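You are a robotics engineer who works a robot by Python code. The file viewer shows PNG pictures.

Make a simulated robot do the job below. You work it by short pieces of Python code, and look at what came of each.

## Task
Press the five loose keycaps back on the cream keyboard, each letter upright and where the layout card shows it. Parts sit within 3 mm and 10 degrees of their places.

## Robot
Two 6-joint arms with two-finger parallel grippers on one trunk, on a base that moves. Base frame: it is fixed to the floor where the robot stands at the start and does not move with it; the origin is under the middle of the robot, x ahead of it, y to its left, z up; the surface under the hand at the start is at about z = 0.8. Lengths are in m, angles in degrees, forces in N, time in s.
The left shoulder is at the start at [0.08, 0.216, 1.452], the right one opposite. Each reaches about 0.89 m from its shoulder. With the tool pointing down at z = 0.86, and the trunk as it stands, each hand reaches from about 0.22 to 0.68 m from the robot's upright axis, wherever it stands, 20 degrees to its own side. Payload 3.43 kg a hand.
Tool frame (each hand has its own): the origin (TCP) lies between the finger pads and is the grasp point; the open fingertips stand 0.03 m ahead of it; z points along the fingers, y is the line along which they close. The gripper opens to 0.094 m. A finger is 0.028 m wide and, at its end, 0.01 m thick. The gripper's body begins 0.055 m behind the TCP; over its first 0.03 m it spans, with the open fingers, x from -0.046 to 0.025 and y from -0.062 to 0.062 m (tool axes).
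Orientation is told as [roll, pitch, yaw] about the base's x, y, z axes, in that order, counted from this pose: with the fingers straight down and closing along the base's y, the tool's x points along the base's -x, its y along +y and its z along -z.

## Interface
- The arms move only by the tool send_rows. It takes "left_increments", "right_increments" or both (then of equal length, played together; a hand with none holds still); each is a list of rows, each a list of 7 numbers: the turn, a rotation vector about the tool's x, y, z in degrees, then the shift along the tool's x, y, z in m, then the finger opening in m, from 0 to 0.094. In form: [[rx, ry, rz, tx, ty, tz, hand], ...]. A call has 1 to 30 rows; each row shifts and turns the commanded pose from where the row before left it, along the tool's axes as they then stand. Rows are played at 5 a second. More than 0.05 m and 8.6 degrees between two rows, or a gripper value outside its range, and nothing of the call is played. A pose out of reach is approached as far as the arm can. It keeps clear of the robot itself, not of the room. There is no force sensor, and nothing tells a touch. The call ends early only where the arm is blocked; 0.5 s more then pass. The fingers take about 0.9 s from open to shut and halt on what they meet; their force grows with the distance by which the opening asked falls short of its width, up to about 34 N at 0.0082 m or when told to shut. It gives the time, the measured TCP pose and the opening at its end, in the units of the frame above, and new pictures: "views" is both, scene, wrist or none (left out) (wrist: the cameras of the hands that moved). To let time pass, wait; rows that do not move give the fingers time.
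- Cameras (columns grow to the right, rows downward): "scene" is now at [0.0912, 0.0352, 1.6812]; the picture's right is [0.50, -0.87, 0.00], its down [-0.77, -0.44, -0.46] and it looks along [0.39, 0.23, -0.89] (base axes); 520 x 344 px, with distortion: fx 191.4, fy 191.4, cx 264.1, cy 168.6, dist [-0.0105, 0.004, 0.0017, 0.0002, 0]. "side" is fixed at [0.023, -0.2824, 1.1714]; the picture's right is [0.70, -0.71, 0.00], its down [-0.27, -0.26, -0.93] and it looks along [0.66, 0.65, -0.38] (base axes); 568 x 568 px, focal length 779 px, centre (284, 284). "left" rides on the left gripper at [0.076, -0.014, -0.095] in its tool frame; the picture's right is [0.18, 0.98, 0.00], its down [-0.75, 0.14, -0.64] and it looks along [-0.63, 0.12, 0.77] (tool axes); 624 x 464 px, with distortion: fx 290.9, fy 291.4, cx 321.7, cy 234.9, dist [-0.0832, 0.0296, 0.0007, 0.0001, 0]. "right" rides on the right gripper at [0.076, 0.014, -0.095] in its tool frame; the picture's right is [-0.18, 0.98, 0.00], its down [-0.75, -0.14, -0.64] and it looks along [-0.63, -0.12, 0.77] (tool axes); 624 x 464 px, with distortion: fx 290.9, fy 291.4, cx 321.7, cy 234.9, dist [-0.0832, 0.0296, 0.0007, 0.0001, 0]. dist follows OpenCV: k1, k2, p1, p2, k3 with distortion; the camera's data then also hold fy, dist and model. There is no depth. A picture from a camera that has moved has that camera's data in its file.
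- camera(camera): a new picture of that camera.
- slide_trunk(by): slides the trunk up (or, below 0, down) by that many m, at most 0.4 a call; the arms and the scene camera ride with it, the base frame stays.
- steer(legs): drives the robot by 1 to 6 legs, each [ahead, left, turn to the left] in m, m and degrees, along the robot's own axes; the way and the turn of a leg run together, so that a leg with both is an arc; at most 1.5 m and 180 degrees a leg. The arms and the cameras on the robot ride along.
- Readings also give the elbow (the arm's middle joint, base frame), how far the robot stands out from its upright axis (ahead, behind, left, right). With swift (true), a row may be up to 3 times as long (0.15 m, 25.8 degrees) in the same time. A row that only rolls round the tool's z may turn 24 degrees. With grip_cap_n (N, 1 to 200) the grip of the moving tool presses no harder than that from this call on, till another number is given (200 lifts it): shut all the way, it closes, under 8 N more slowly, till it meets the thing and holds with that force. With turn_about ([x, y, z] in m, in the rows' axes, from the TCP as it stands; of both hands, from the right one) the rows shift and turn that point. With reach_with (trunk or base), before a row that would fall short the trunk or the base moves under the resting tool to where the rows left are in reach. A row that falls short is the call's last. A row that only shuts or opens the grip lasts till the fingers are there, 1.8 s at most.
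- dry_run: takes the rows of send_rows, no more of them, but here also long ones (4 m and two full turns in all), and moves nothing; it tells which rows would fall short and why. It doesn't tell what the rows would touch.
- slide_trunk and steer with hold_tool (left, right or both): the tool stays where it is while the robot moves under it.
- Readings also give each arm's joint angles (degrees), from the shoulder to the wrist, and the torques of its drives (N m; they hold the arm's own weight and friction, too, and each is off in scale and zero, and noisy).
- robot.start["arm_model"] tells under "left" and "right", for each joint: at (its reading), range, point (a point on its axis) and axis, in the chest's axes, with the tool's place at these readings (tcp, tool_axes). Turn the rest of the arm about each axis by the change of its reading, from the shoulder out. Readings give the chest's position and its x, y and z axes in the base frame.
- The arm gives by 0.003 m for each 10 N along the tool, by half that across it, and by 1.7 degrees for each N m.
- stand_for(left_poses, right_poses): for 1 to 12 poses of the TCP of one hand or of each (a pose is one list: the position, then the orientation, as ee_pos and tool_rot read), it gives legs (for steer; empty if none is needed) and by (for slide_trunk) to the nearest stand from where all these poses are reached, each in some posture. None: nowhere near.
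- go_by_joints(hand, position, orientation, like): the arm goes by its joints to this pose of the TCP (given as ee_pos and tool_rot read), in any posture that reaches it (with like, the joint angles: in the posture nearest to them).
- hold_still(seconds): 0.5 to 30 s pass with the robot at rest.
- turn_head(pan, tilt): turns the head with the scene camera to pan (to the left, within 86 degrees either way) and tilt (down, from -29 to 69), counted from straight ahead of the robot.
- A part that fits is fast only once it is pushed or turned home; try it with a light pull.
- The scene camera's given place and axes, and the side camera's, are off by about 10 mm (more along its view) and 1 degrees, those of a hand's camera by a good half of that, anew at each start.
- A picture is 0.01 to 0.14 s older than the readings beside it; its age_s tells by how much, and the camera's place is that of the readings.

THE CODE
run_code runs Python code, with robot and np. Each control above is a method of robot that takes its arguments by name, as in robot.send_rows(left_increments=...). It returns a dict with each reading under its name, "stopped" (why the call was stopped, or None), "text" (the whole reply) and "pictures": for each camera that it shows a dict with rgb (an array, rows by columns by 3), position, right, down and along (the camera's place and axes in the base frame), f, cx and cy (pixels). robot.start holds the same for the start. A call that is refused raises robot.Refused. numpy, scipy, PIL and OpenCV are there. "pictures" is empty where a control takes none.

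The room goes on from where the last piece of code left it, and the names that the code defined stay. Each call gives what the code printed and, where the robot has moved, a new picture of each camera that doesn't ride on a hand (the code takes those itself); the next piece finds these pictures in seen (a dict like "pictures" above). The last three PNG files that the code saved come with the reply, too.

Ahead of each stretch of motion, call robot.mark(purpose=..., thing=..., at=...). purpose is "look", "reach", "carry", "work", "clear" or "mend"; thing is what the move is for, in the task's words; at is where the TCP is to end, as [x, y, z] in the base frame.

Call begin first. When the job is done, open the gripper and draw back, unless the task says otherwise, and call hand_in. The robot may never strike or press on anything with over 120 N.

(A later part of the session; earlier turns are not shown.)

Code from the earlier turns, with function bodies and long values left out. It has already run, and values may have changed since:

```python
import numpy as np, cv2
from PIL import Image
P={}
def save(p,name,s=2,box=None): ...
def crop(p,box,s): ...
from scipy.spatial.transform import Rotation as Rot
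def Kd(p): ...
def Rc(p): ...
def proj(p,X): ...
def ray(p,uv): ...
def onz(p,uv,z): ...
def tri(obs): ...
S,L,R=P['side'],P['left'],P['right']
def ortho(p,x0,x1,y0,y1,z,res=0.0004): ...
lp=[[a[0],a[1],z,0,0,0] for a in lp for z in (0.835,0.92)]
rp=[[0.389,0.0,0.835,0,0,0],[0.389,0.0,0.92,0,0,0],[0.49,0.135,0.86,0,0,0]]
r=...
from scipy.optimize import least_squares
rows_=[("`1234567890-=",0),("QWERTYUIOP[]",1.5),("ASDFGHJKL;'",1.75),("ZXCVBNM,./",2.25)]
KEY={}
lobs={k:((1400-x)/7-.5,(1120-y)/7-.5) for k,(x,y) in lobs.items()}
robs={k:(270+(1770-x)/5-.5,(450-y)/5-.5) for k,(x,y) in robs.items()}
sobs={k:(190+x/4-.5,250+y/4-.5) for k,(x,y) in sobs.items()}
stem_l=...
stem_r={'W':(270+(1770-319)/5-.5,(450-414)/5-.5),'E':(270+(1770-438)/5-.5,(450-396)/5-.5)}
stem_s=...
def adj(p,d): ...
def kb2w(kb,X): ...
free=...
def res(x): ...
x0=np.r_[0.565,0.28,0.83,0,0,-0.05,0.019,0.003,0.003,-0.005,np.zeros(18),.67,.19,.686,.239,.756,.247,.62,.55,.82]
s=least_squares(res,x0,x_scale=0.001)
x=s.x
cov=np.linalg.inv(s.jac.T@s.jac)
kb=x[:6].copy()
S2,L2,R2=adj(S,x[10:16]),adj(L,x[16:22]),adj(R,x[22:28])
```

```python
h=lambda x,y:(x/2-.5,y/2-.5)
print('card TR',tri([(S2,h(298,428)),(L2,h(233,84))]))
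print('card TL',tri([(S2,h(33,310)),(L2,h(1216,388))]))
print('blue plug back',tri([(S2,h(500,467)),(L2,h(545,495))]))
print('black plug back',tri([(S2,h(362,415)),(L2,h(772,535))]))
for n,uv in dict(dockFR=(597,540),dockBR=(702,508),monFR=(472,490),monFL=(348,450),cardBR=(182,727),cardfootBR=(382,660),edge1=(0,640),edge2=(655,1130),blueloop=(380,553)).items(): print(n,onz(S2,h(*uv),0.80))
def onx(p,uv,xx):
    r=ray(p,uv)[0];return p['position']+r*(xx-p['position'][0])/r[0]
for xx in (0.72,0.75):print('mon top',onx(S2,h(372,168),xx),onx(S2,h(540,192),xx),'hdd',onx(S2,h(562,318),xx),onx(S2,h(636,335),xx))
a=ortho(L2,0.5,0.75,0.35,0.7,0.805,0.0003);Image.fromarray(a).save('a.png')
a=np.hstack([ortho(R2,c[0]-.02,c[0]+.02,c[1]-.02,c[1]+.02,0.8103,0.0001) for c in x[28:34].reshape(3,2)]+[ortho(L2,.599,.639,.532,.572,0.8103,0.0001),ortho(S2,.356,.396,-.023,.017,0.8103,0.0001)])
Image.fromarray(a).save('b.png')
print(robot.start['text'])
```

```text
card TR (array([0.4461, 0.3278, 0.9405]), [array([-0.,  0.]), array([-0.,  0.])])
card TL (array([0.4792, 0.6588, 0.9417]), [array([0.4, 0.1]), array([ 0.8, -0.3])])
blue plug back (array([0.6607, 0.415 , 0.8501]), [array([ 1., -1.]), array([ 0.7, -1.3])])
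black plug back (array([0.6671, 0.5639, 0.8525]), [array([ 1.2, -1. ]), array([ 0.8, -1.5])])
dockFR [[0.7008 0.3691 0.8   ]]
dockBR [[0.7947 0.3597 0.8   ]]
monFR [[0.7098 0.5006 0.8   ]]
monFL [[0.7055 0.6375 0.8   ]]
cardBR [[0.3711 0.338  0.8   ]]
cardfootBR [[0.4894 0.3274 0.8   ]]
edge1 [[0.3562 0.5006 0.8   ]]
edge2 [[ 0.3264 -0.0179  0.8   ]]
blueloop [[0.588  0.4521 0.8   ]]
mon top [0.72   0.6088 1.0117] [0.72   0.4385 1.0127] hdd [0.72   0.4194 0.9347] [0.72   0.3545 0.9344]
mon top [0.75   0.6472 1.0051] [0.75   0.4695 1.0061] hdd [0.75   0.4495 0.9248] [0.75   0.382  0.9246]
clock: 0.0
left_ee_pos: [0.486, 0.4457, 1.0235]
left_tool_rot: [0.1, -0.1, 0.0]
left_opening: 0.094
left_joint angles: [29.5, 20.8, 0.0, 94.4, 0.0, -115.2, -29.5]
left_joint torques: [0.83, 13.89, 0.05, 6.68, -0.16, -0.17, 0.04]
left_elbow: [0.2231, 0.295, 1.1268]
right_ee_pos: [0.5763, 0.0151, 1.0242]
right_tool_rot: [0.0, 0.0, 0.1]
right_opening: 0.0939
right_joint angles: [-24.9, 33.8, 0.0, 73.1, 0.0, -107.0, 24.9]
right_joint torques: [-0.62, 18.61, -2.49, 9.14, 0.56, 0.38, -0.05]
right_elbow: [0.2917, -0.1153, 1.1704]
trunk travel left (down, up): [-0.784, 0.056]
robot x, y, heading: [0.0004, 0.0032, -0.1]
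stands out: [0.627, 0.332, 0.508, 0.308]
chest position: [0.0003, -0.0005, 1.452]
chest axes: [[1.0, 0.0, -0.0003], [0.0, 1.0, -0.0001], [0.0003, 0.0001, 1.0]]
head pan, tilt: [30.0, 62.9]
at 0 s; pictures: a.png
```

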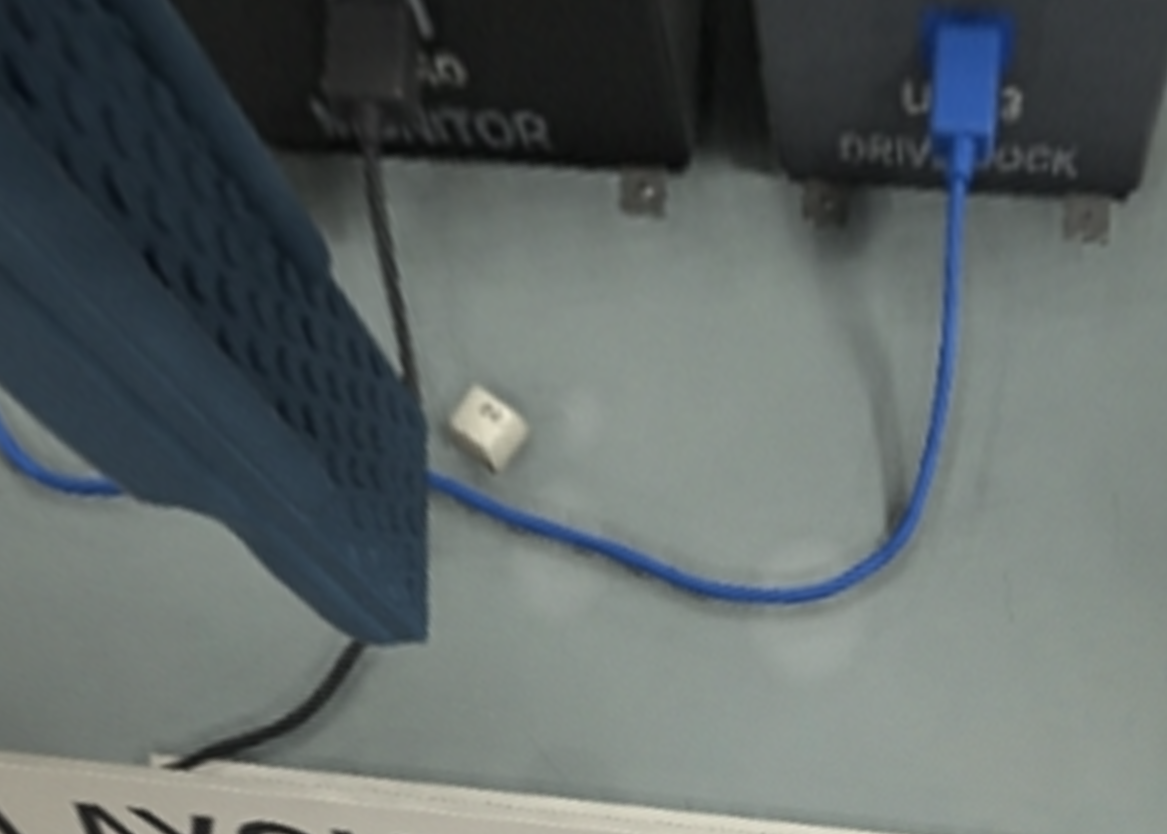

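```python
T_=[ortho(R2,c[0]-.02,c[0]+.02,c[1]-.02,c[1]+.02,0.8103,0.0001)[:399,:399] for c in x[28:34].reshape(3,2)]+[ortho(L2,.599,.639,.532,.572,0.8103,0.0001)[:399,:399],ortho(S2,.356,.396,-.023,.017,0.8103,0.0001)[:399,:399]]
Image.fromarray(np.vstack([np.hstack(T_[:3]),np.hstack(T_[3:]+[T_[0]*0])])).save('b.png')
AM=robot.start['arm_model']
def fk(hand,q):
    m=AM[hand];Rm=np.eye(3);t=np.zeros(3);pts=[]
    for i in range(7):
        ax=np.array(m['axis'][i]);pt=np.array(m['point'][i])
        pts.append(Rm@pt+t)
        if np.linalg.norm(ax)<.5: continue
        Ri=Rot.from_rotvec(ax/np.linalg.norm(ax)*np.radians(q[i]-m['at'][i])).as_matrix()
        t=t+Rm@(pt-Ri@pt);Rm=Rm@Ri
    return Rm@np.array(m['tcp'])+t,Rm@np.array(m['tool_axes']).T,pts
R0=np.diag([-1.,1,-1])
def RT(rpy): return Rot.from_euler('xyz',rpy,degrees=True).as_matrix()@R0
def ik(hand,pos,Rt,chest=(0,0,1.452),head=0,q0=None):
    Rb=Rot.from_euler('z',head,degrees=True).as_matrix()
    p=Rb.T@(np.array(pos)-chest);Rt=Rb.T@Rt
    q0=np.array(AM[hand]['at'] if q0 is None else q0,float);idx=[0,1,3,4,5,6]
    def f(v):
        q=q0.copy();q[idx]=v;a,b,_=fk(hand,q)
        return np.r_[(a-p)*5,Rot.from_matrix(b@Rt.T).as_rotvec()]
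    s=least_squares(f,q0[idx]);q=q0.copy();q[idx]=s.x
    return q,np.linalg.norm(s.fun),Rb@fk(hand,q)[2][3]+chest
tg={'Z':(.619,.552),'C':(.767,.262),'E':(.692,.252),'A':(.676,.203),'Ws':(.534,.224),'Ms':(.49,.118)}
for chest,head in [((0,0,1.3),0),((0.05,0.1,1.3),0),((0.08,0.1,1.35),0),((0.1,0.1,1.35),-15),((0.1,0.1,1.4),-15),((0.12,0.15,1.4),-15)]:
    print(chest,head)
    for k,v in tg.items():
        o=[]
        for z in (0.835,0.92):
            q,e,el=ik('left',[*v,z],R0,chest,head);o.append((np.round(q[[0,1,3,5]]).astype(int).tolist(),round(e,3),np.round(el,2).tolist()))
        print('  ',k,o)
```

```text
(0, 0, 1.3) 0
   Z [([32, 62, 12, -74], np.float64(0.011), [0.37, 0.39, 1.16]), ([32, 54, 43, -98], np.float64(0.0), [0.35, 0.38, 1.12])]
   C [([4, 63, 12, -68], np.float64(0.192), [0.42, 0.24, 1.17]), ([4, 70, 12, -78], np.float64(0.096), [0.43, 0.24, 1.21])]
   E [([3, 49, 39, -88], np.float64(0.0), [0.38, 0.23, 1.09]), ([3, 48, 55, -103], np.float64(0.0), [0.38, 0.23, 1.09])]
   A [([-1, 44, 48, -92], np.float64(0.0), [0.36, 0.21, 1.06]), ([-1, 45, 62, -107], np.float64(0.0), [0.36, 0.21, 1.07])]
   Ws [([1, 17, 93, -110], np.float64(0.0), [0.22, 0.22, 0.97]), ([1, 22, 102, -124], np.float64(0.0), [0.25, 0.22, 0.98])]
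   Ms [([-13, 12, 100, -112], np.float64(0.0), [0.19, 0.19, 0.95]), ([-13, 18, 109, -127], np.float64(0.0), [0.22, 0.18, 0.97])]
(0.05, 0.1, 1.3) 0
   Z [([26, 32, 69, -101], np.float64(0.0), [0.33, 0.41, 1.01]), ([26, 35, 79, -115], np.float64(0.0), [0.35, 0.42, 1.03])]
   C [([-5, 62, 12, -73], np.float64(0.024), [0.47, 0.29, 1.16]), ([-5, 56, 41, -96], np.float64(0.0), [0.45, 0.29, 1.13])]
   E [([-6, 37, 61, -98], np.float64(0.0), [0.37, 0.29, 1.03]), ([-6, 39, 73, -112], np.float64(0.0), [0.39, 0.29, 1.04])]
   A [([-12, 35, 64, -99], np.float64(0.0), [0.36, 0.27, 1.02]), ([-12, 38, 75, -113], np.float64(0.0), [0.38, 0.26, 1.04])]
   Ws [([-13, 11, 101, -113], np.float64(0.0), [0.23, 0.29, 0.95]), ([-13, 17, 110, -127], np.float64(0.0), [0.27, 0.28, 0.96])]
   Ms [([-29, 11, 102, -113], np.float64(0.0), [0.22, 0.27, 0.95]), ([-29, 16, 111, -127], np.float64(0.0), [0.25, 0.25, 0.96])]
(0.08, 0.1, 1.35) 0
   Z [([27, 27, 69, -96], np.float64(0.0), [0.33, 0.41, 1.04]), ([27, 29, 82, -110], np.float64(0.0), [0.34, 0.41, 1.05])]
   C [([-5, 57, 12, -70], np.float64(0.0), [0.48, 0.29, 1.19]), ([-5, 47, 49, -96], np.float64(0.0), [0.45, 0.29, 1.13])]
   E [([-7, 31, 63, -94], np.float64(0.0), [0.38, 0.29, 1.06]), ([-7, 32, 76, -108], np.float64(0.0), [0.38, 0.29, 1.06])]
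   A [([-12, 29, 65, -95], np.float64(0.0), [0.36, 0.27, 1.05]), ([-12, 31, 78, -109], np.float64(0.0), [0.37, 0.27, 1.06])]
   Ws [([-14, 5, 100, -105], np.float64(0.0), [0.23, 0.3, 0.99]), ([-14, 9, 111, -120], np.float64(0.0), [0.25, 0.29, 1.0])]
   Ms [([-31, 5, 100, -105], np.float64(0.0), [0.22, 0.28, 0.99]), ([-31, 9, 111, -120], np.float64(0.0), [0.24, 0.27, 1.0])]
(0.1, 0.1, 1.35) -15
   Z [([49, 18, 82, -101], np.float64(0.0), [0.36, 0.37, 1.02]), ([49, 21, 94, -115], np.float64(0.0), [0.37, 0.38, 1.03])]
   C [([12, 30, 63, -94], np.float64(0.0), [0.45, 0.28, 1.06]), ([12, 32, 77, -108], np.float64(0.0), [0.45, 0.28, 1.06])]
   E [([11, 17, 84, -101], np.float64(0.0), [0.37, 0.28, 1.01]), ([11, 20, 96, -115], np.float64(0.0), [0.39, 0.28, 1.02])]
   A [([4, 16, 86, -102], np.float64(0.0), [0.36, 0.26, 1.01]), ([4, 18, 98, -116], np.float64(0.0), [0.38, 0.26, 1.02])]
   Ws [([3, -7, 113, -106], np.float64(0.0), [0.23, 0.29, 0.99]), ([3, -3, 125, -122], np.float64(0.0), [0.25, 0.28, 0.99])]
   Ms [([-18, -7, 113, -106], np.float64(0.0), [0.23, 0.29, 0.99]), ([-18, -3, 125, -122], np.float64(0.0), [0.25, 0.28, 0.99])]
(0.1, 0.1, 1.4) -15
   Z [([49, 18, 73, -92], np.float64(0.0), [0.36, 0.37, 1.07]), ([49, 19, 88, -107], np.float64(0.0), [0.36, 0.37, 1.07])]
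   C [([12, 32, 51, -84], np.float64(0.0), [0.46, 0.28, 1.11]), ([12, 30, 69, -100], np.float64(0.0), [0.45, 0.28, 1.11])]
   E [([11, 17, 75, -92], np.float64(0.0), [0.37, 0.28, 1.06]), ([11, 18, 89, -107], np.float64(0.0), [0.38, 0.28, 1.07])]
   A [([4, 15, 77, -93], np.float64(0.0), [0.36, 0.26, 1.06]), ([4, 16, 91, -108], np.float64(0.0), [0.37, 0.26, 1.06])]
   Ws [([3, -8, 105, -97], np.float64(0.0), [0.22, 0.29, 1.04]), ([3, -6, 119, -113], np.float64(0.0), [0.23, 0.29, 1.04])]
   Ms [([-18, -8, 105, -97], np.float64(0.0), [0.22, 0.29, 1.04]), ([-18, -6, 118, -113], np.float64(0.0), [0.23, 0.29, 1.04])]
(0.12, 0.15, 1.4) -15
   Z [([45, 11, 84, -95], np.float64(0.0), [0.34, 0.39, 1.05]), ([45, 12, 97, -110], np.float64(0.0), [0.35, 0.39, 1.05])]
   C [([7, 29, 57, -86], np.float64(0.0), [0.46, 0.31, 1.1]), ([7, 28, 74, -102], np.float64(0.0), [0.45, 0.31, 1.1])]
   E [([4, 15, 78, -93], np.float64(0.0), [0.38, 0.31, 1.06]), ([4, 16, 92, -108], np.float64(0.0), [0.38, 0.31, 1.06])]
   A [([-3, 14, 79, -93], np.float64(0.0), [0.37, 0.3, 1.06]), ([-3, 15, 93, -108], np.float64(0.0), [0.38, 0.3, 1.06])]
   Ws [([-7, -8, 106, -97], np.float64(0.0), [0.24, 0.34, 1.04]), ([-7, -6, 119, -113], np.float64(0.0), [0.25, 0.34, 1.04])]
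   Ms [([-28, -5, 103, -97], np.float64(0.0), [0.26, 0.34, 1.04]), ([-28, -3, 116, -113], np.float64(0.0), [0.26, 0.33, 1.04])]
at 0 s; pictures: b.png
```

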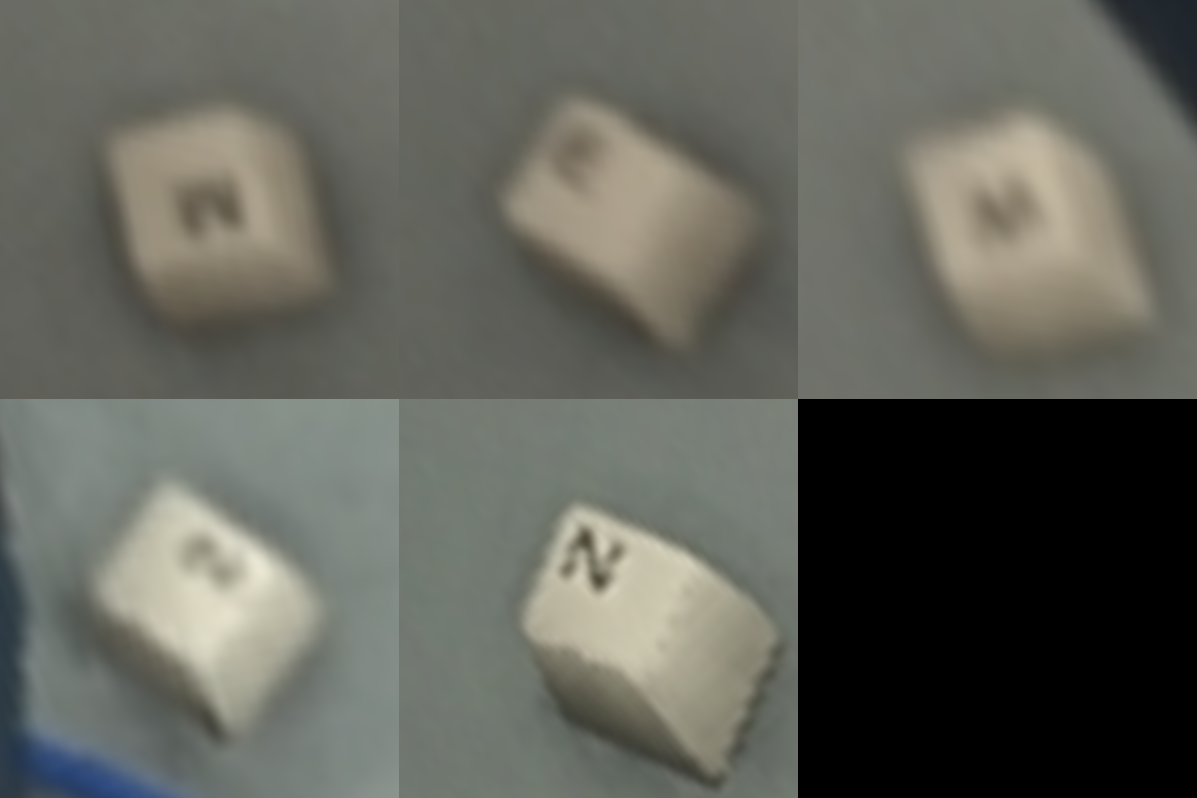

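```python
SC=P['scene']
print('leg foot side',onz(S2,h(273,988),0.0))
a=cv2.resize(SC['rgb'][160:260,160:370],None,fx=6,fy=6,interpolation=cv2.INTER_CUBIC)
a=(255*(a/255.)**0.6).astype(np.uint8)
Image.fromarray(a).save('a.png')
a=ortho(SC,0.0,1.0,-0.7,0.9,0.8,0.0015);Image.fromarray((255*(a/255.)**0.7).astype(np.uint8)).save('b.png')
for uv in [(298,222),(308,228),(190,159),(184,162)]:
    print(uv,[np.round(onz(SC,uv,z)[0],2).tolist() for z in (0,0.2,0.5,0.77)])
```

```text
leg foot side [[0.8547 1.0515 0.    ]]
(298, 222) [[0.53, -0.05, 0.0], [0.48, -0.04, 0.2], [0.4, -0.02, 0.5], [0.33, -0.01, 0.77]]
(308, 228) [[0.53, -0.14, 0.0], [0.48, -0.12, 0.2], [0.4, -0.09, 0.5], [0.33, -0.06, 0.77]]
(190, 159) [[0.56, 1.17, 0.0], [0.5, 1.04, 0.2], [0.42, 0.83, 0.5], [0.34, 0.65, 0.77]]
(184, 162) [[0.5, 1.2, 0.0], [0.45, 1.06, 0.2], [0.38, 0.85, 0.5], [0.31, 0.67, 0.77]]
at 0 s; pictures: a.png, b.png
```

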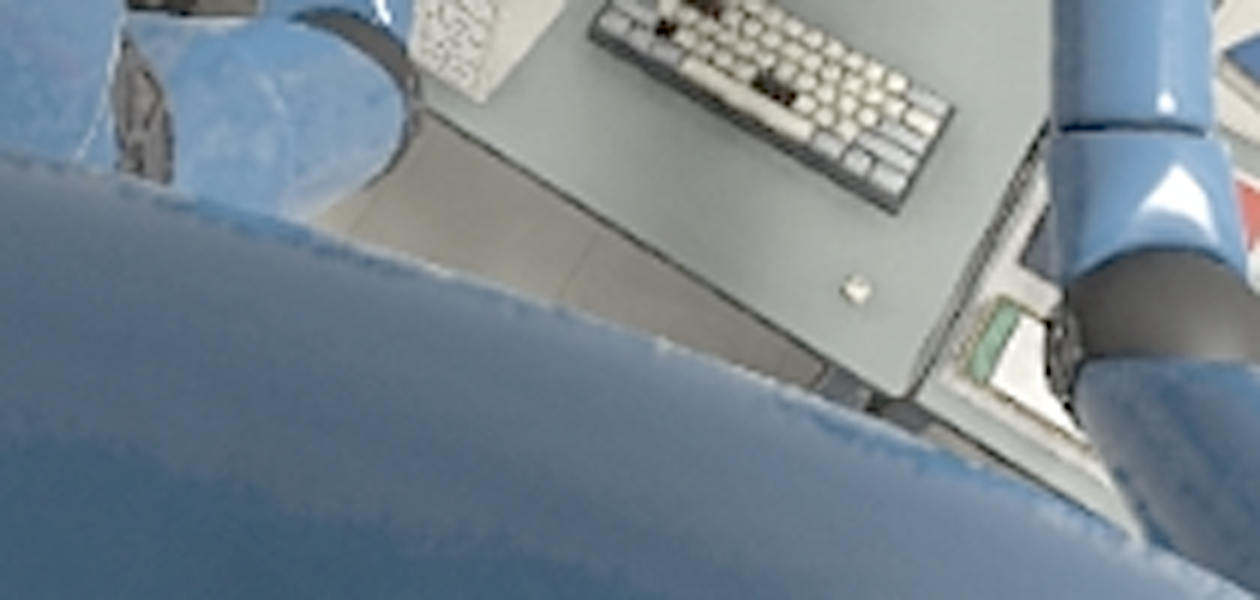

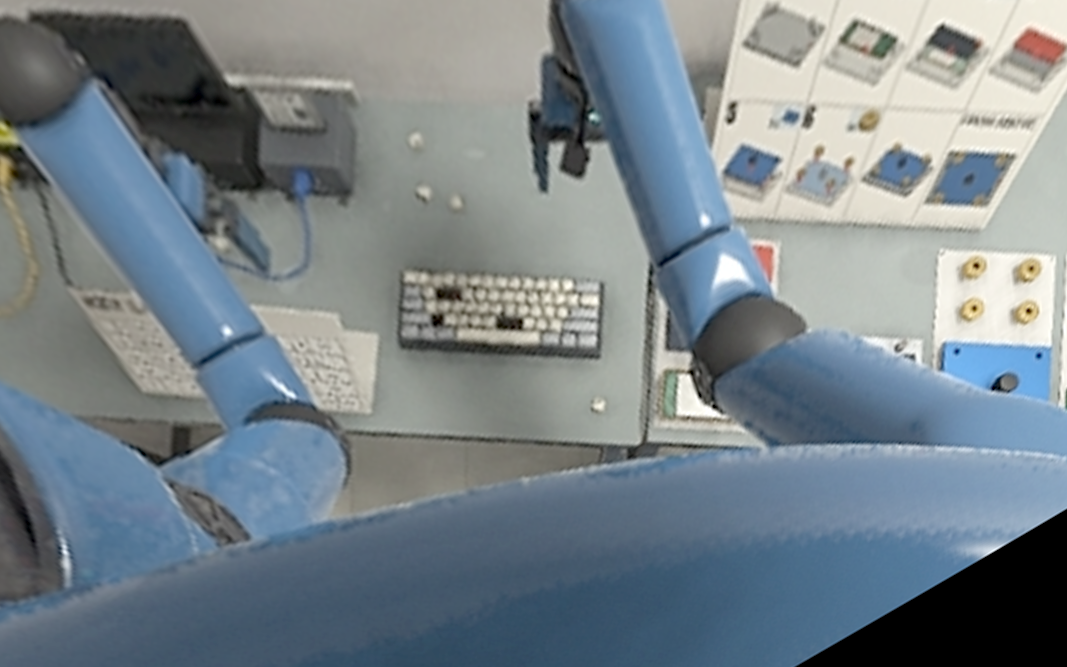

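```python
print(onz(R2,[h(700,522),h(860,508),h(1120,482)],0.8), onz(S2,[h(800,515),h(1130,610)],0.8))
tgl={'Z':(.619,.552),'M':(.767,.262),'E':(.692,.252),'W':(.676,.203),'Ws':(.534,.224),'Zs':(.497,.231),'Ms':(.49,.118)}
tgr={'N':(.376,-.003),'Ns':(.491,.137)}
for chest,head in [((0.03,0.15,1.38),-25),((0.04,0.16,1.39),-28),((0.05,0.2,1.39),-28)]:
    print(chest,head)
    for hand,tg in (('left',tgl),('right',tgr)):
      for k,v in tg.items():
        o=[]
        for z in (0.835,0.92):
            q,e,el=ik(hand,[*v,z],R0,chest,head);o.append((np.round(q[[0,1,3,5]]).astype(int).tolist(),float(round(e,3)),np.round(el,2).tolist()))
        print('  ',k,o)
    Rb=Rot.from_euler('z',head,degrees=True).as_matrix()
    print(Rb@[.486,.4457,0]+chest,Rb@[.576,.015,0]+chest)
Image.fromarray(np.hstack([crop(L,(150,125,240,235),7),crop(L,(385,160,475,270),7)])).save('a.png')
Image.fromarray(np.hstack([crop(S,(50,50,165,160),6),crop(S,(425,85,490,195),6)])).save('b.png')
```

```text
[[0.8205 0.0137 0.8   ]
 [0.8276 0.1367 0.8   ]
 [0.8366 0.3357 0.8   ]] [[0.8302 0.3033 0.8   ]
 [0.8352 0.0697 0.8   ]]
(0.03, 0.15, 1.38) -25
   Z [([54, 22, 72, -93], 0.0, [0.34, 0.4, 1.06]), ([54, 23, 85, -108], 0.0, [0.35, 0.4, 1.06])]
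   M [([20, 42, 37, -79], 0.0, [0.46, 0.29, 1.14]), ([20, 39, 58, -97], 0.0, [0.45, 0.29, 1.12])]
   E [([18, 24, 68, -92], 0.0, [0.38, 0.29, 1.07]), ([18, 25, 82, -107], 0.0, [0.38, 0.29, 1.07])]
   W [([12, 23, 70, -93], 0.0, [0.36, 0.27, 1.06]), ([12, 24, 84, -108], 0.0, [0.37, 0.27, 1.06])]
   Ws [([11, -1, 101, -101], 0.0, [0.23, 0.3, 1.02]), ([11, 2, 114, -116], 0.0, [0.24, 0.3, 1.02])]
   Zs [([10, -7, 107, -101], 0.0, [0.19, 0.31, 1.02]), ([10, -4, 120, -117], 0.0, [0.21, 0.31, 1.02])]
   Ms [([-8, 0, 101, -101], 0.0, [0.22, 0.29, 1.02]), ([-8, 2, 113, -116], 0.0, [0.24, 0.28, 1.02])]
   N [([-37, 3, 98, -100], 0.0, [0.06, -0.07, 1.02]), ([-37, 5, 110, -115], 0.0, [0.08, -0.06, 1.02])]
   Ns [([-49, 29, 60, -89], 0.0, [0.2, 0.01, 1.08]), ([-49, 29, 75, -104], 0.0, [0.2, 0.01, 1.08])]
[0.6588 0.3485 1.38  ] [ 0.5584 -0.0798  1.38  ]
(0.04, 0.16, 1.39) -28
   Z [([58, 19, 74, -93], 0.0, [0.34, 0.39, 1.06]), ([58, 20, 88, -108], 0.0, [0.35, 0.39, 1.06])]
   M [([23, 37, 44, -81], 0.0, [0.46, 0.29, 1.12]), ([23, 35, 63, -98], 0.0, [0.45, 0.29, 1.11])]
   E [([21, 21, 71, -92], 0.0, [0.38, 0.29, 1.07]), ([21, 22, 85, -107], 0.0, [0.38, 0.29, 1.07])]
   W [([15, 20, 73, -93], 0.0, [0.37, 0.28, 1.06]), ([15, 21, 87, -108], 0.0, [0.37, 0.28, 1.06])]
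   Ws [([13, -3, 103, -99], 0.0, [0.23, 0.31, 1.03]), ([13, -1, 116, -114], 0.0, [0.24, 0.3, 1.03])]
   Zs [([12, -9, 108, -99], 0.0, [0.19, 0.32, 1.03]), ([12, -7, 122, -115], 0.0, [0.2, 0.31, 1.03])]
   Ms [([-7, -3, 102, -99], 0.0, [0.23, 0.3, 1.03]), ([-7, 0, 115, -114], 0.0, [0.24, 0.29, 1.03])]
   N [([-38, 3, 96, -98], 0.0, [0.06, -0.06, 1.03]), ([-38, 5, 109, -114], 0.0, [0.07, -0.06, 1.03])]
   Ns [([-51, 29, 58, -87], 0.0, [0.2, 0.01, 1.09]), ([-51, 29, 74, -103], 0.0, [0.2, 0.01, 1.09])]
[0.6784 0.3254 1.39  ] [ 0.5556 -0.0972  1.39  ]
(0.05, 0.2, 1.39) -28
   Z [([55, 14, 81, -95], 0.0, [0.33, 0.41, 1.05]), ([55, 16, 94, -110], 0.0, [0.34, 0.41, 1.05])]
   M [([19, 36, 46, -82], 0.0, [0.46, 0.31, 1.12]), ([19, 34, 65, -99], 0.0, [0.45, 0.31, 1.11])]
   E [([16, 21, 72, -92], 0.0, [0.38, 0.32, 1.06]), ([16, 21, 86, -107], 0.0, [0.38, 0.32, 1.07])]
   W [([10, 20, 72, -93], 0.0, [0.37, 0.3, 1.06]), ([10, 21, 86, -107], 0.0, [0.38, 0.3, 1.07])]
   Ws [([6, -3, 102, -99], 0.0, [0.24, 0.35, 1.03]), ([6, -1, 115, -114], 0.0, [0.25, 0.34, 1.03])]
   Zs [([4, -9, 108, -99], 0.0, [0.2, 0.36, 1.03]), ([4, -6, 121, -115], 0.0, [0.22, 0.35, 1.03])]
   Ms [([-13, 0, 99, -99], 0.0, [0.25, 0.33, 1.03]), ([-13, 2, 112, -114], 0.0, [0.26, 0.32, 1.03])]
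   N [([-32, 0, 99, -99], 0.0, [0.06, -0.03, 1.03]), ([-32, 2, 112, -114], 0.0, [0.07, -0.02, 1.03])]
   Ns [([-47, 24, 66, -90], 0.0, [0.19, 0.03, 1.07]), ([-47, 24, 81, -105], 0.0, [0.19, 0.03, 1.08])]
[0.6884 0.3654 1.39  ] [ 0.5656 -0.0572  1.39  ]
at 0 s; pictures: a.png, b.png
```

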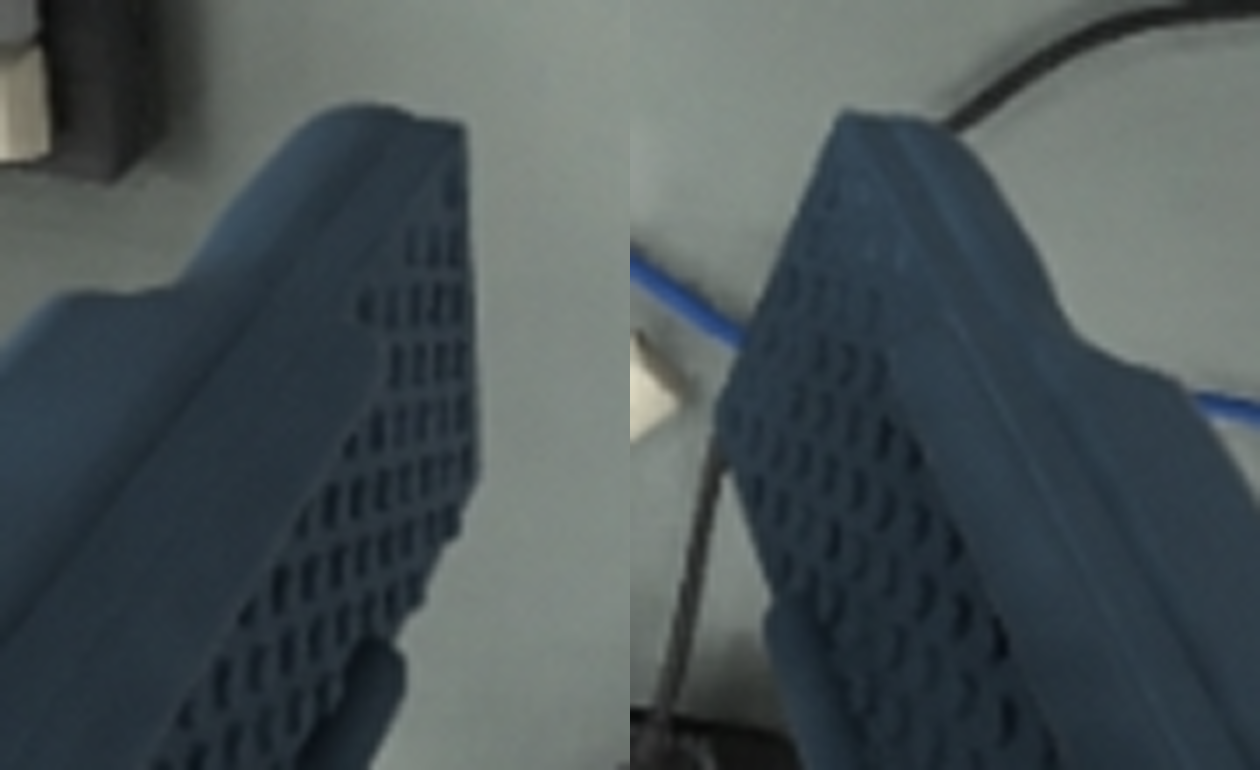

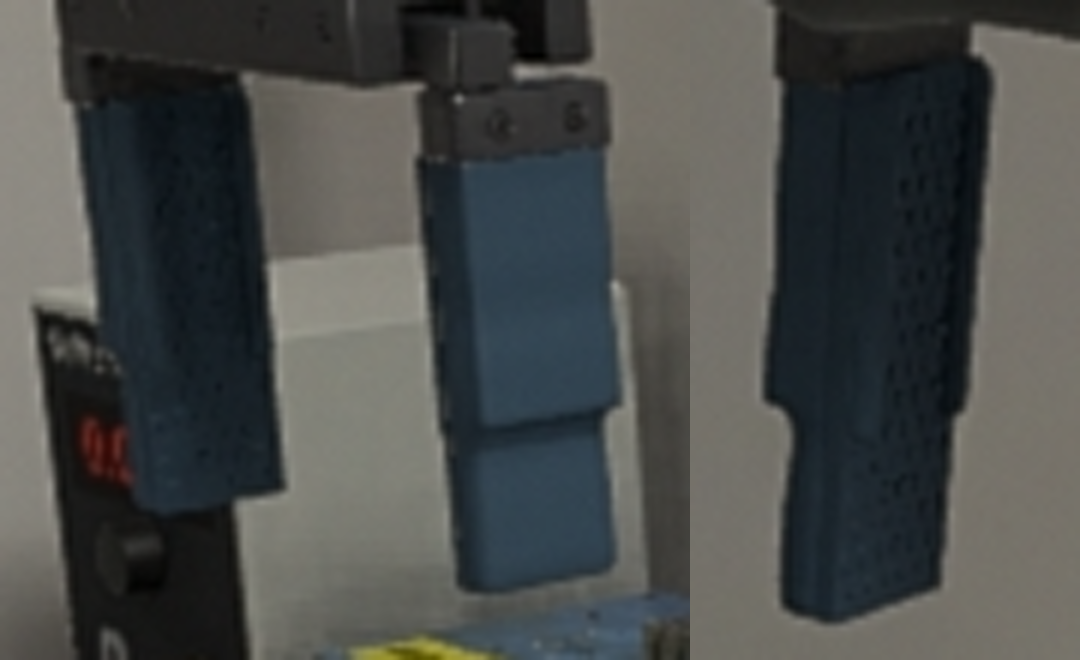

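```python
print('right table back edge',onz(R2,h(560,578),0.8))
VIEWS=[]
def snap(hand,tag=''):
    r=robot.camera(camera=hand);p=dict(r['pictures'][hand])
    p['hand']=hand;p['tag']=tag
    if hand in('left','right'):
        p['tcp']=np.array(r.get(hand+'_ee_pos',ST[hand+'_ee_pos']));p['rpy']=np.array(r.get(hand+'_tool_rot',ST[hand+'_tool_rot']));p['open']=r.get(hand+'_opening',ST[hand+'_opening'])
    VIEWS.append(p);return p
ST=dict(robot.start)
r=robot.camera(camera='left');print(r['text'])
for hd in('left','right'):snap(hd,'start')
robot.mark(purpose='reach',thing='loose keycaps',at=[0.55,-0.07,0.96])
r=robot.steer(legs=[[-0.008,0.178,-27]]);ST.update(r);print(r['text'])
if r['stopped'] is None:
    for hd in('left','right'):snap(hd,'steered')
    save(VIEWS[-2],'l.png');save(VIEWS[-1],'r.png')
```

```text
right table back edge [[ 0.8662 -0.1116  0.8   ]]
taken
clock: 1.9
left_ee_pos: [0.6675, 0.3518, 1.0235]
left_tool_rot: [0.2, 0.1, -26.8]
left_opening: 0.094
left_joint angles: [29.5, 20.8, 0.0, 94.4, 0.0, -115.2, -29.5]
left_joint torques: [0.94, 13.55, 0.07, 6.83, -0.23, -0.06, 0.06]
left_elbow: [0.3665, 0.339, 1.1275]
right_ee_pos: [0.5543, -0.0717, 1.0232]
right_tool_rot: [0.0, 0.0, -26.8]
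right_opening: 0.0939
right_joint angles: [-24.9, 33.8, 0.0, 73.1, 0.0, -107.0, 24.9]
right_joint torques: [-1.05, 18.12, -2.41, 9.26, 0.69, 0.4, -0.02]
right_elbow: [0.2399, -0.0607, 1.1687]
trunk travel left (down, up): [-0.784, 0.056]
robot x, y, heading: [0.034, 0.1777, -26.6]
stands out: [0.627, 0.369, 0.506, 0.376]
chest position: [0.0332, 0.1738, 1.4524]
chest axes: [[0.8926, -0.4509, -0.0001], [0.4509, 0.8926, 0.002], [-0.0008, -0.0019, 1.0]]
head pan, tilt: [30.0, 62.9]
at 2 s; pictures: scene, side, l.png, r.png
```

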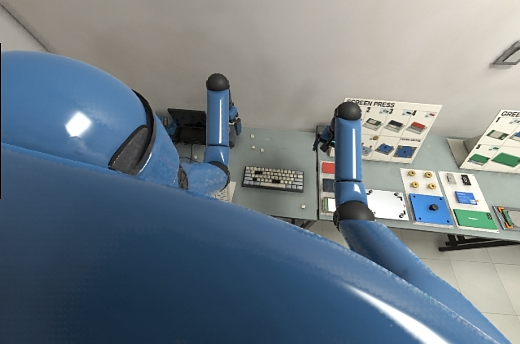

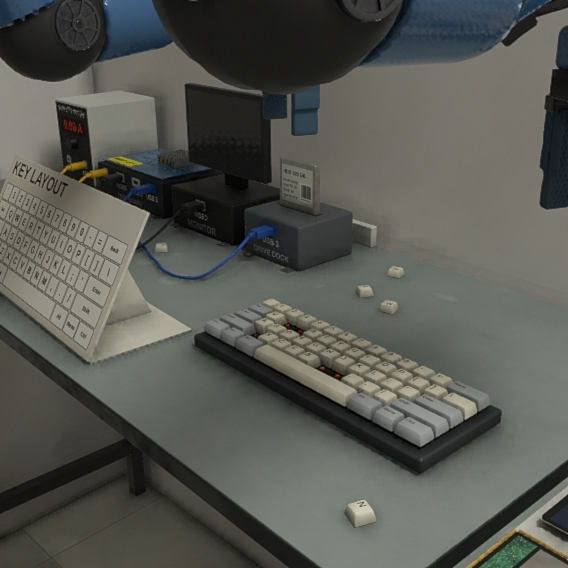

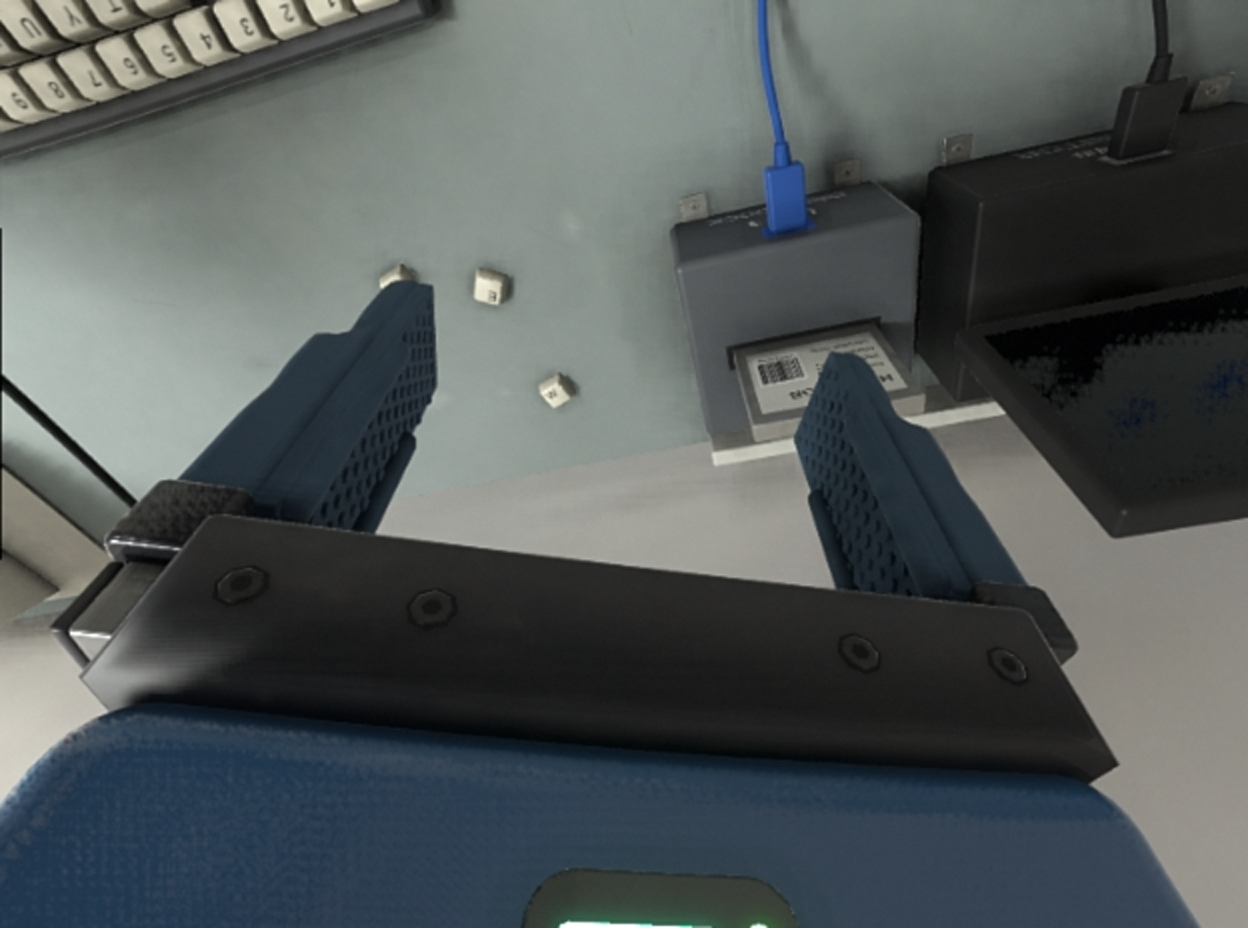

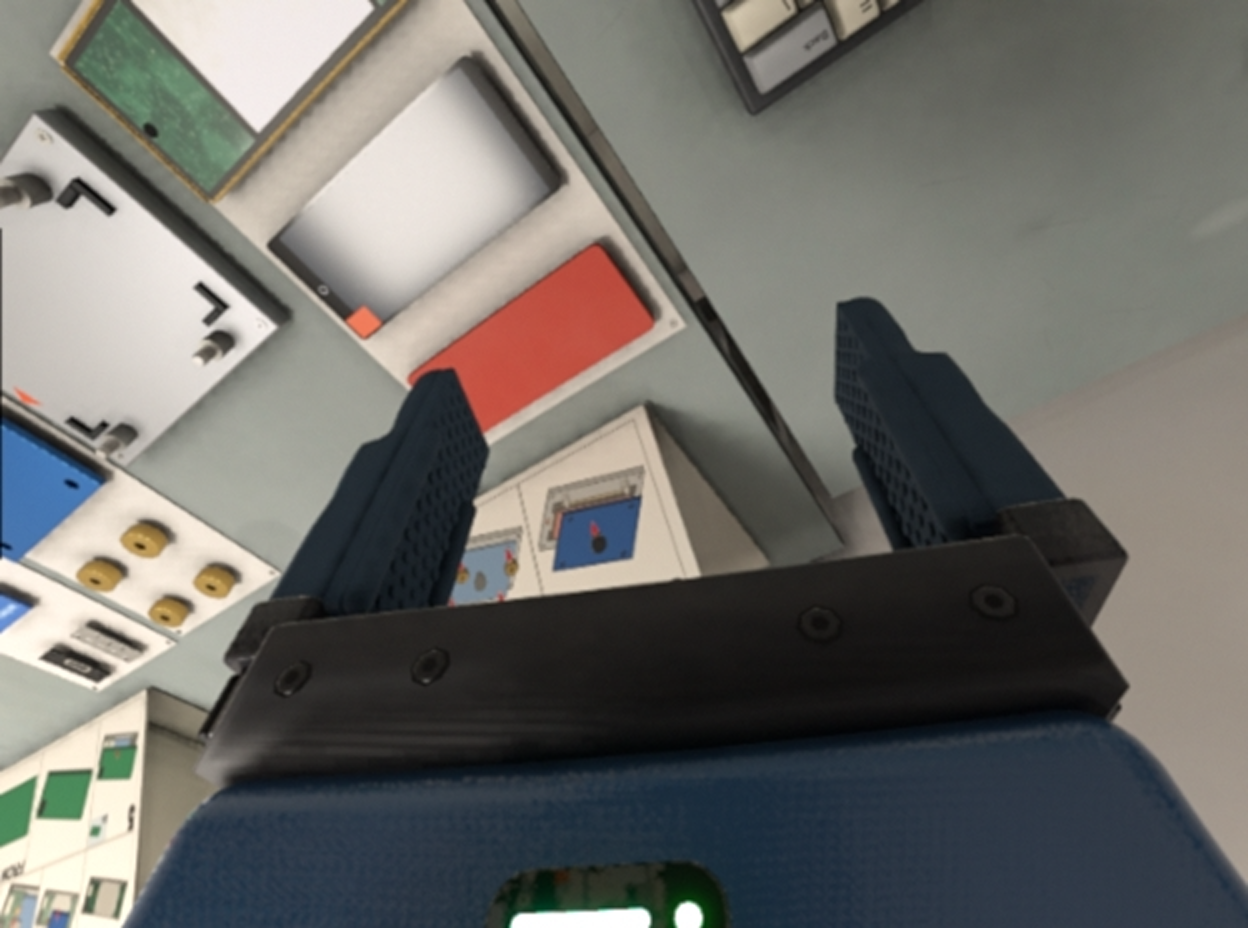

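```python
from scipy.spatial.transform import Slerp
CMD={}
def sync(hand):
    CMD[hand]=[np.array(ST[hand+'_ee_pos']),RT(ST[hand+'_tool_rot']),float(min(0.094,ST[hand+'_opening']))]
def RY(yaw,tilt=0): # tilt>0: fingers lean away from the camera side
    return RT([0,0,yaw])@Rot.from_euler('y',-tilt,degrees=True).as_matrix()
def mkrows(hand,poses):
    p,Rm,o=CMD[hand];rows=[]
    for p2,R2_,o2 in poses:
        rv=np.degrees(Rot.from_matrix(Rm.T@R2_).as_rotvec());t=Rm.T@(p2-p)
        rows.append([*map(float,rv),*map(float,t),float(o2)]);p,Rm=p2,R2_
    return rows
def path(hand,wps,n,R1=None,o1=None,spin=None,rspan=(0,1),ospan=(0,1),ease=True):
    # bezier through control points wps; orientation turned on the way; spin: yaw change about base z (deg) to take the long or short way
    p0,Ra,o0=CMD[hand];C=[p0]+[np.array(w,float) for w in wps]
    R1=Ra if R1 is None else R1;o1=o0 if o1 is None else o1
    ts=np.linspace(0,1,400);B=np.array(C)[None].repeat(400,0)
    while B.shape[1]>1: B=B[:,:-1]*(1-ts[:,None,None])+B[:,1:]*ts[:,None,None]
    B=B[:,0];sl=np.r_[0,np.cumsum(np.linalg.norm(np.diff(B,axis=0),axis=1))]+ts*1e-9
    sp=0 if spin is None else spin
    Rz=lambda a:Rot.from_euler('z',a,degrees=True).as_matrix()
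    rest=Rot.from_matrix((Rz(sp)@Ra).T@R1).as_rotvec()
    def ez(u):
        if not ease: return u
        a=0.25;v=1/(1-a)
        return v*u*u/(2*a) if u<a else (1-v*(1-u)**2/(2*a) if u>1-a else v*(u-a/2))
    out=[]
    for i in range(1,n+1):
        u=i/n;s=ez(u);pp=np.array([np.interp(s*sl[-1],sl,B[:,k]) for k in range(3)])
        ur=np.clip((u-rspan[0])/(rspan[1]-rspan[0]),0,1);ur=ez(ur)
        uo=np.clip((u-ospan[0])/(ospan[1]-ospan[0]),0,1)
        out.append((pp,Rz(sp*ur)@Ra@Rot.from_rotvec(rest*ur).as_matrix(),o0+(o1-o0)*uo))
    return out
def play(hand,poses,dry=False,**kw):
    rows=mkrows(hand,poses)
    if dry:
        r=robot.dry_run(**{hand+'_increments':rows});print(r['text']);return r
    r=robot.send_rows(**{hand+'_increments':rows},**kw);ST.update(r)
    CMD[hand]=list(poses[-1])
    print(hand,'t',r['clock'],'stopped',r['stopped'],'pos',r[hand+'_ee_pos'],'rot',r[hand+'_tool_rot'],'open',r[hand+'_opening'],'| cmd',np.round(CMD[hand][0],4),'\n   q',r[hand+'_joint angles'],'tq',r[hand+'_joint torques'])
    if r['stopped']: print(r['text'])
    return r
print(RY(0,20)[:,2])
robot.mark(purpose='reach',thing='N keycap',at=[0.376,-0.003,0.835])
r=robot.slide_trunk(by=-0.06);ST.update(r);print(r['text'])
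for hd in('left','right'):sync(hd);snap(hd,'lowered')
ps=path('right',[[0.44,-0.025,0.93]],5,RY(-25),0.06)
play('right',ps,dry=True)
```

```text
[ 0.342   0.     -0.9397]
clock: 3.2
left_ee_pos: [0.6687, 0.3541, 0.9636]
left_tool_rot: [-0.1, 0.0, -26.7]
left_opening: 0.094
left_joint angles: [29.5, 20.7, 0.0, 94.3, 0.0, -115.0, -29.5]
left_joint torques: [0.86, 13.52, -0.01, 6.51, -0.18, -0.06, 0.04]
left_elbow: [0.3631, 0.3396, 1.0692]
right_ee_pos: [0.5556, -0.0707, 0.965]
right_tool_rot: [0.0, 0.0, -26.7]
right_opening: 0.0939
right_joint angles: [-24.9, 33.9, 0.0, 73.0, 0.0, -106.9, 24.9]
right_joint torques: [-0.71, 17.51, -2.31, 8.28, 0.62, 0.48, -0.01]
right_elbow: [0.2428, -0.0606, 1.1131]
trunk travel left (down, up): [-0.724, 0.116]
robot x, y, heading: [0.0341, 0.178, -26.6]
stands out: [0.627, 0.369, 0.507, 0.376]
chest position: [0.0349, 0.176, 1.3934]
chest axes: [[0.893, -0.4501, -0.0001], [0.4501, 0.893, 0.0002], [0.0, -0.0002, 1.0]]
head pan, tilt: [30.0, 62.9]
every row is in reach
at 3 s; pictures: scene, side
```

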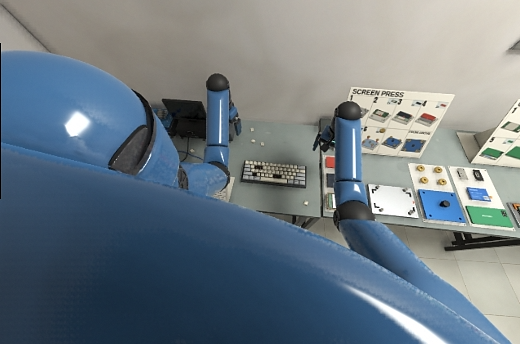

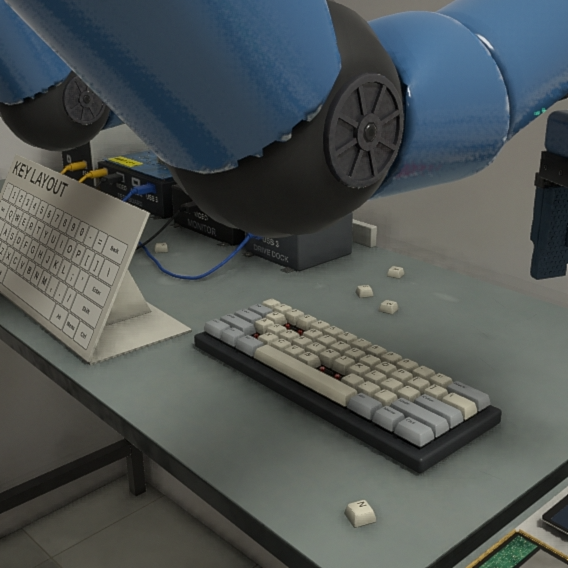

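```python
play('right',path('right',[[0.435,-0.012,0.93]],5,RY(-25),0.06));v1=snap('right','toN1')
play('right',path('right',[[0.39,-0.003,0.915],[0.376,-0.003,0.875]],4,RY(-25),0.034));v2=snap('right','toN2')
save(v1,'a.png');save(v2,'b.png')
for v in VIEWS: print(v['hand'],v['tag'],RT(v['rpy']).T@(v['position']-v['tcp']),np.degrees(Rot.from_matrix(RT(v['rpy']).T@Rc(v)).as_rotvec()),v['age_s'])
```

```text
right t 5.0 stopped None pos [0.4329, -0.0131, 0.9293] rot [-0.2, 0.1, -25.4] open 0.0602 | cmd [ 0.435 -0.012  0.93 ] 
   q [-32.2, 13.4, 0.0, 98.6, -0.1, -112.1, 30.7] tq [-0.15, 13.15, -2.36, 8.96, 0.61, 0.31, 0.0]
right t 6.4 stopped None pos [0.3757, -0.0023, 0.8748] rot [-0.2, 0.1, -25.4] open 0.0341 | cmd [ 0.376 -0.003  0.875] 
   q [-34.5, 2.8, 0.0, 102.2, -0.2, -105.1, 33.0] tq [0.0, 9.2, -2.35, 9.41, 0.65, 0.21, -0.08]
left start [ 0.0759 -0.0139 -0.0944] [-33.1884 -27.5284  75.9664] 0.046
right start [ 0.0752  0.0129 -0.0949] [-28.9619 -34.9286  96.0862] 0.016
left steered [ 0.076  -0.0131 -0.0955] [-33.2545 -27.8017  75.8753] 0.035
right steered [ 0.0733  0.0131 -0.0952] [-29.0365 -34.8029  96.0896] 0.038
left lowered [ 0.077  -0.0145 -0.0946] [-33.3875 -27.4962  75.9583] 0.039
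right lowered [ 0.0733  0.0132 -0.0949] [-28.9666 -34.9237  96.0822] 0.042
right toN1 [ 0.0741  0.0138 -0.0936] [-28.9806 -34.8618  95.9668] 0.041
right toN2 [ 0.0746  0.0128 -0.0944] [-29.1176 -34.8821  95.8688] 0.045
at 6 s; pictures: scene, side, a.png, b.png
```

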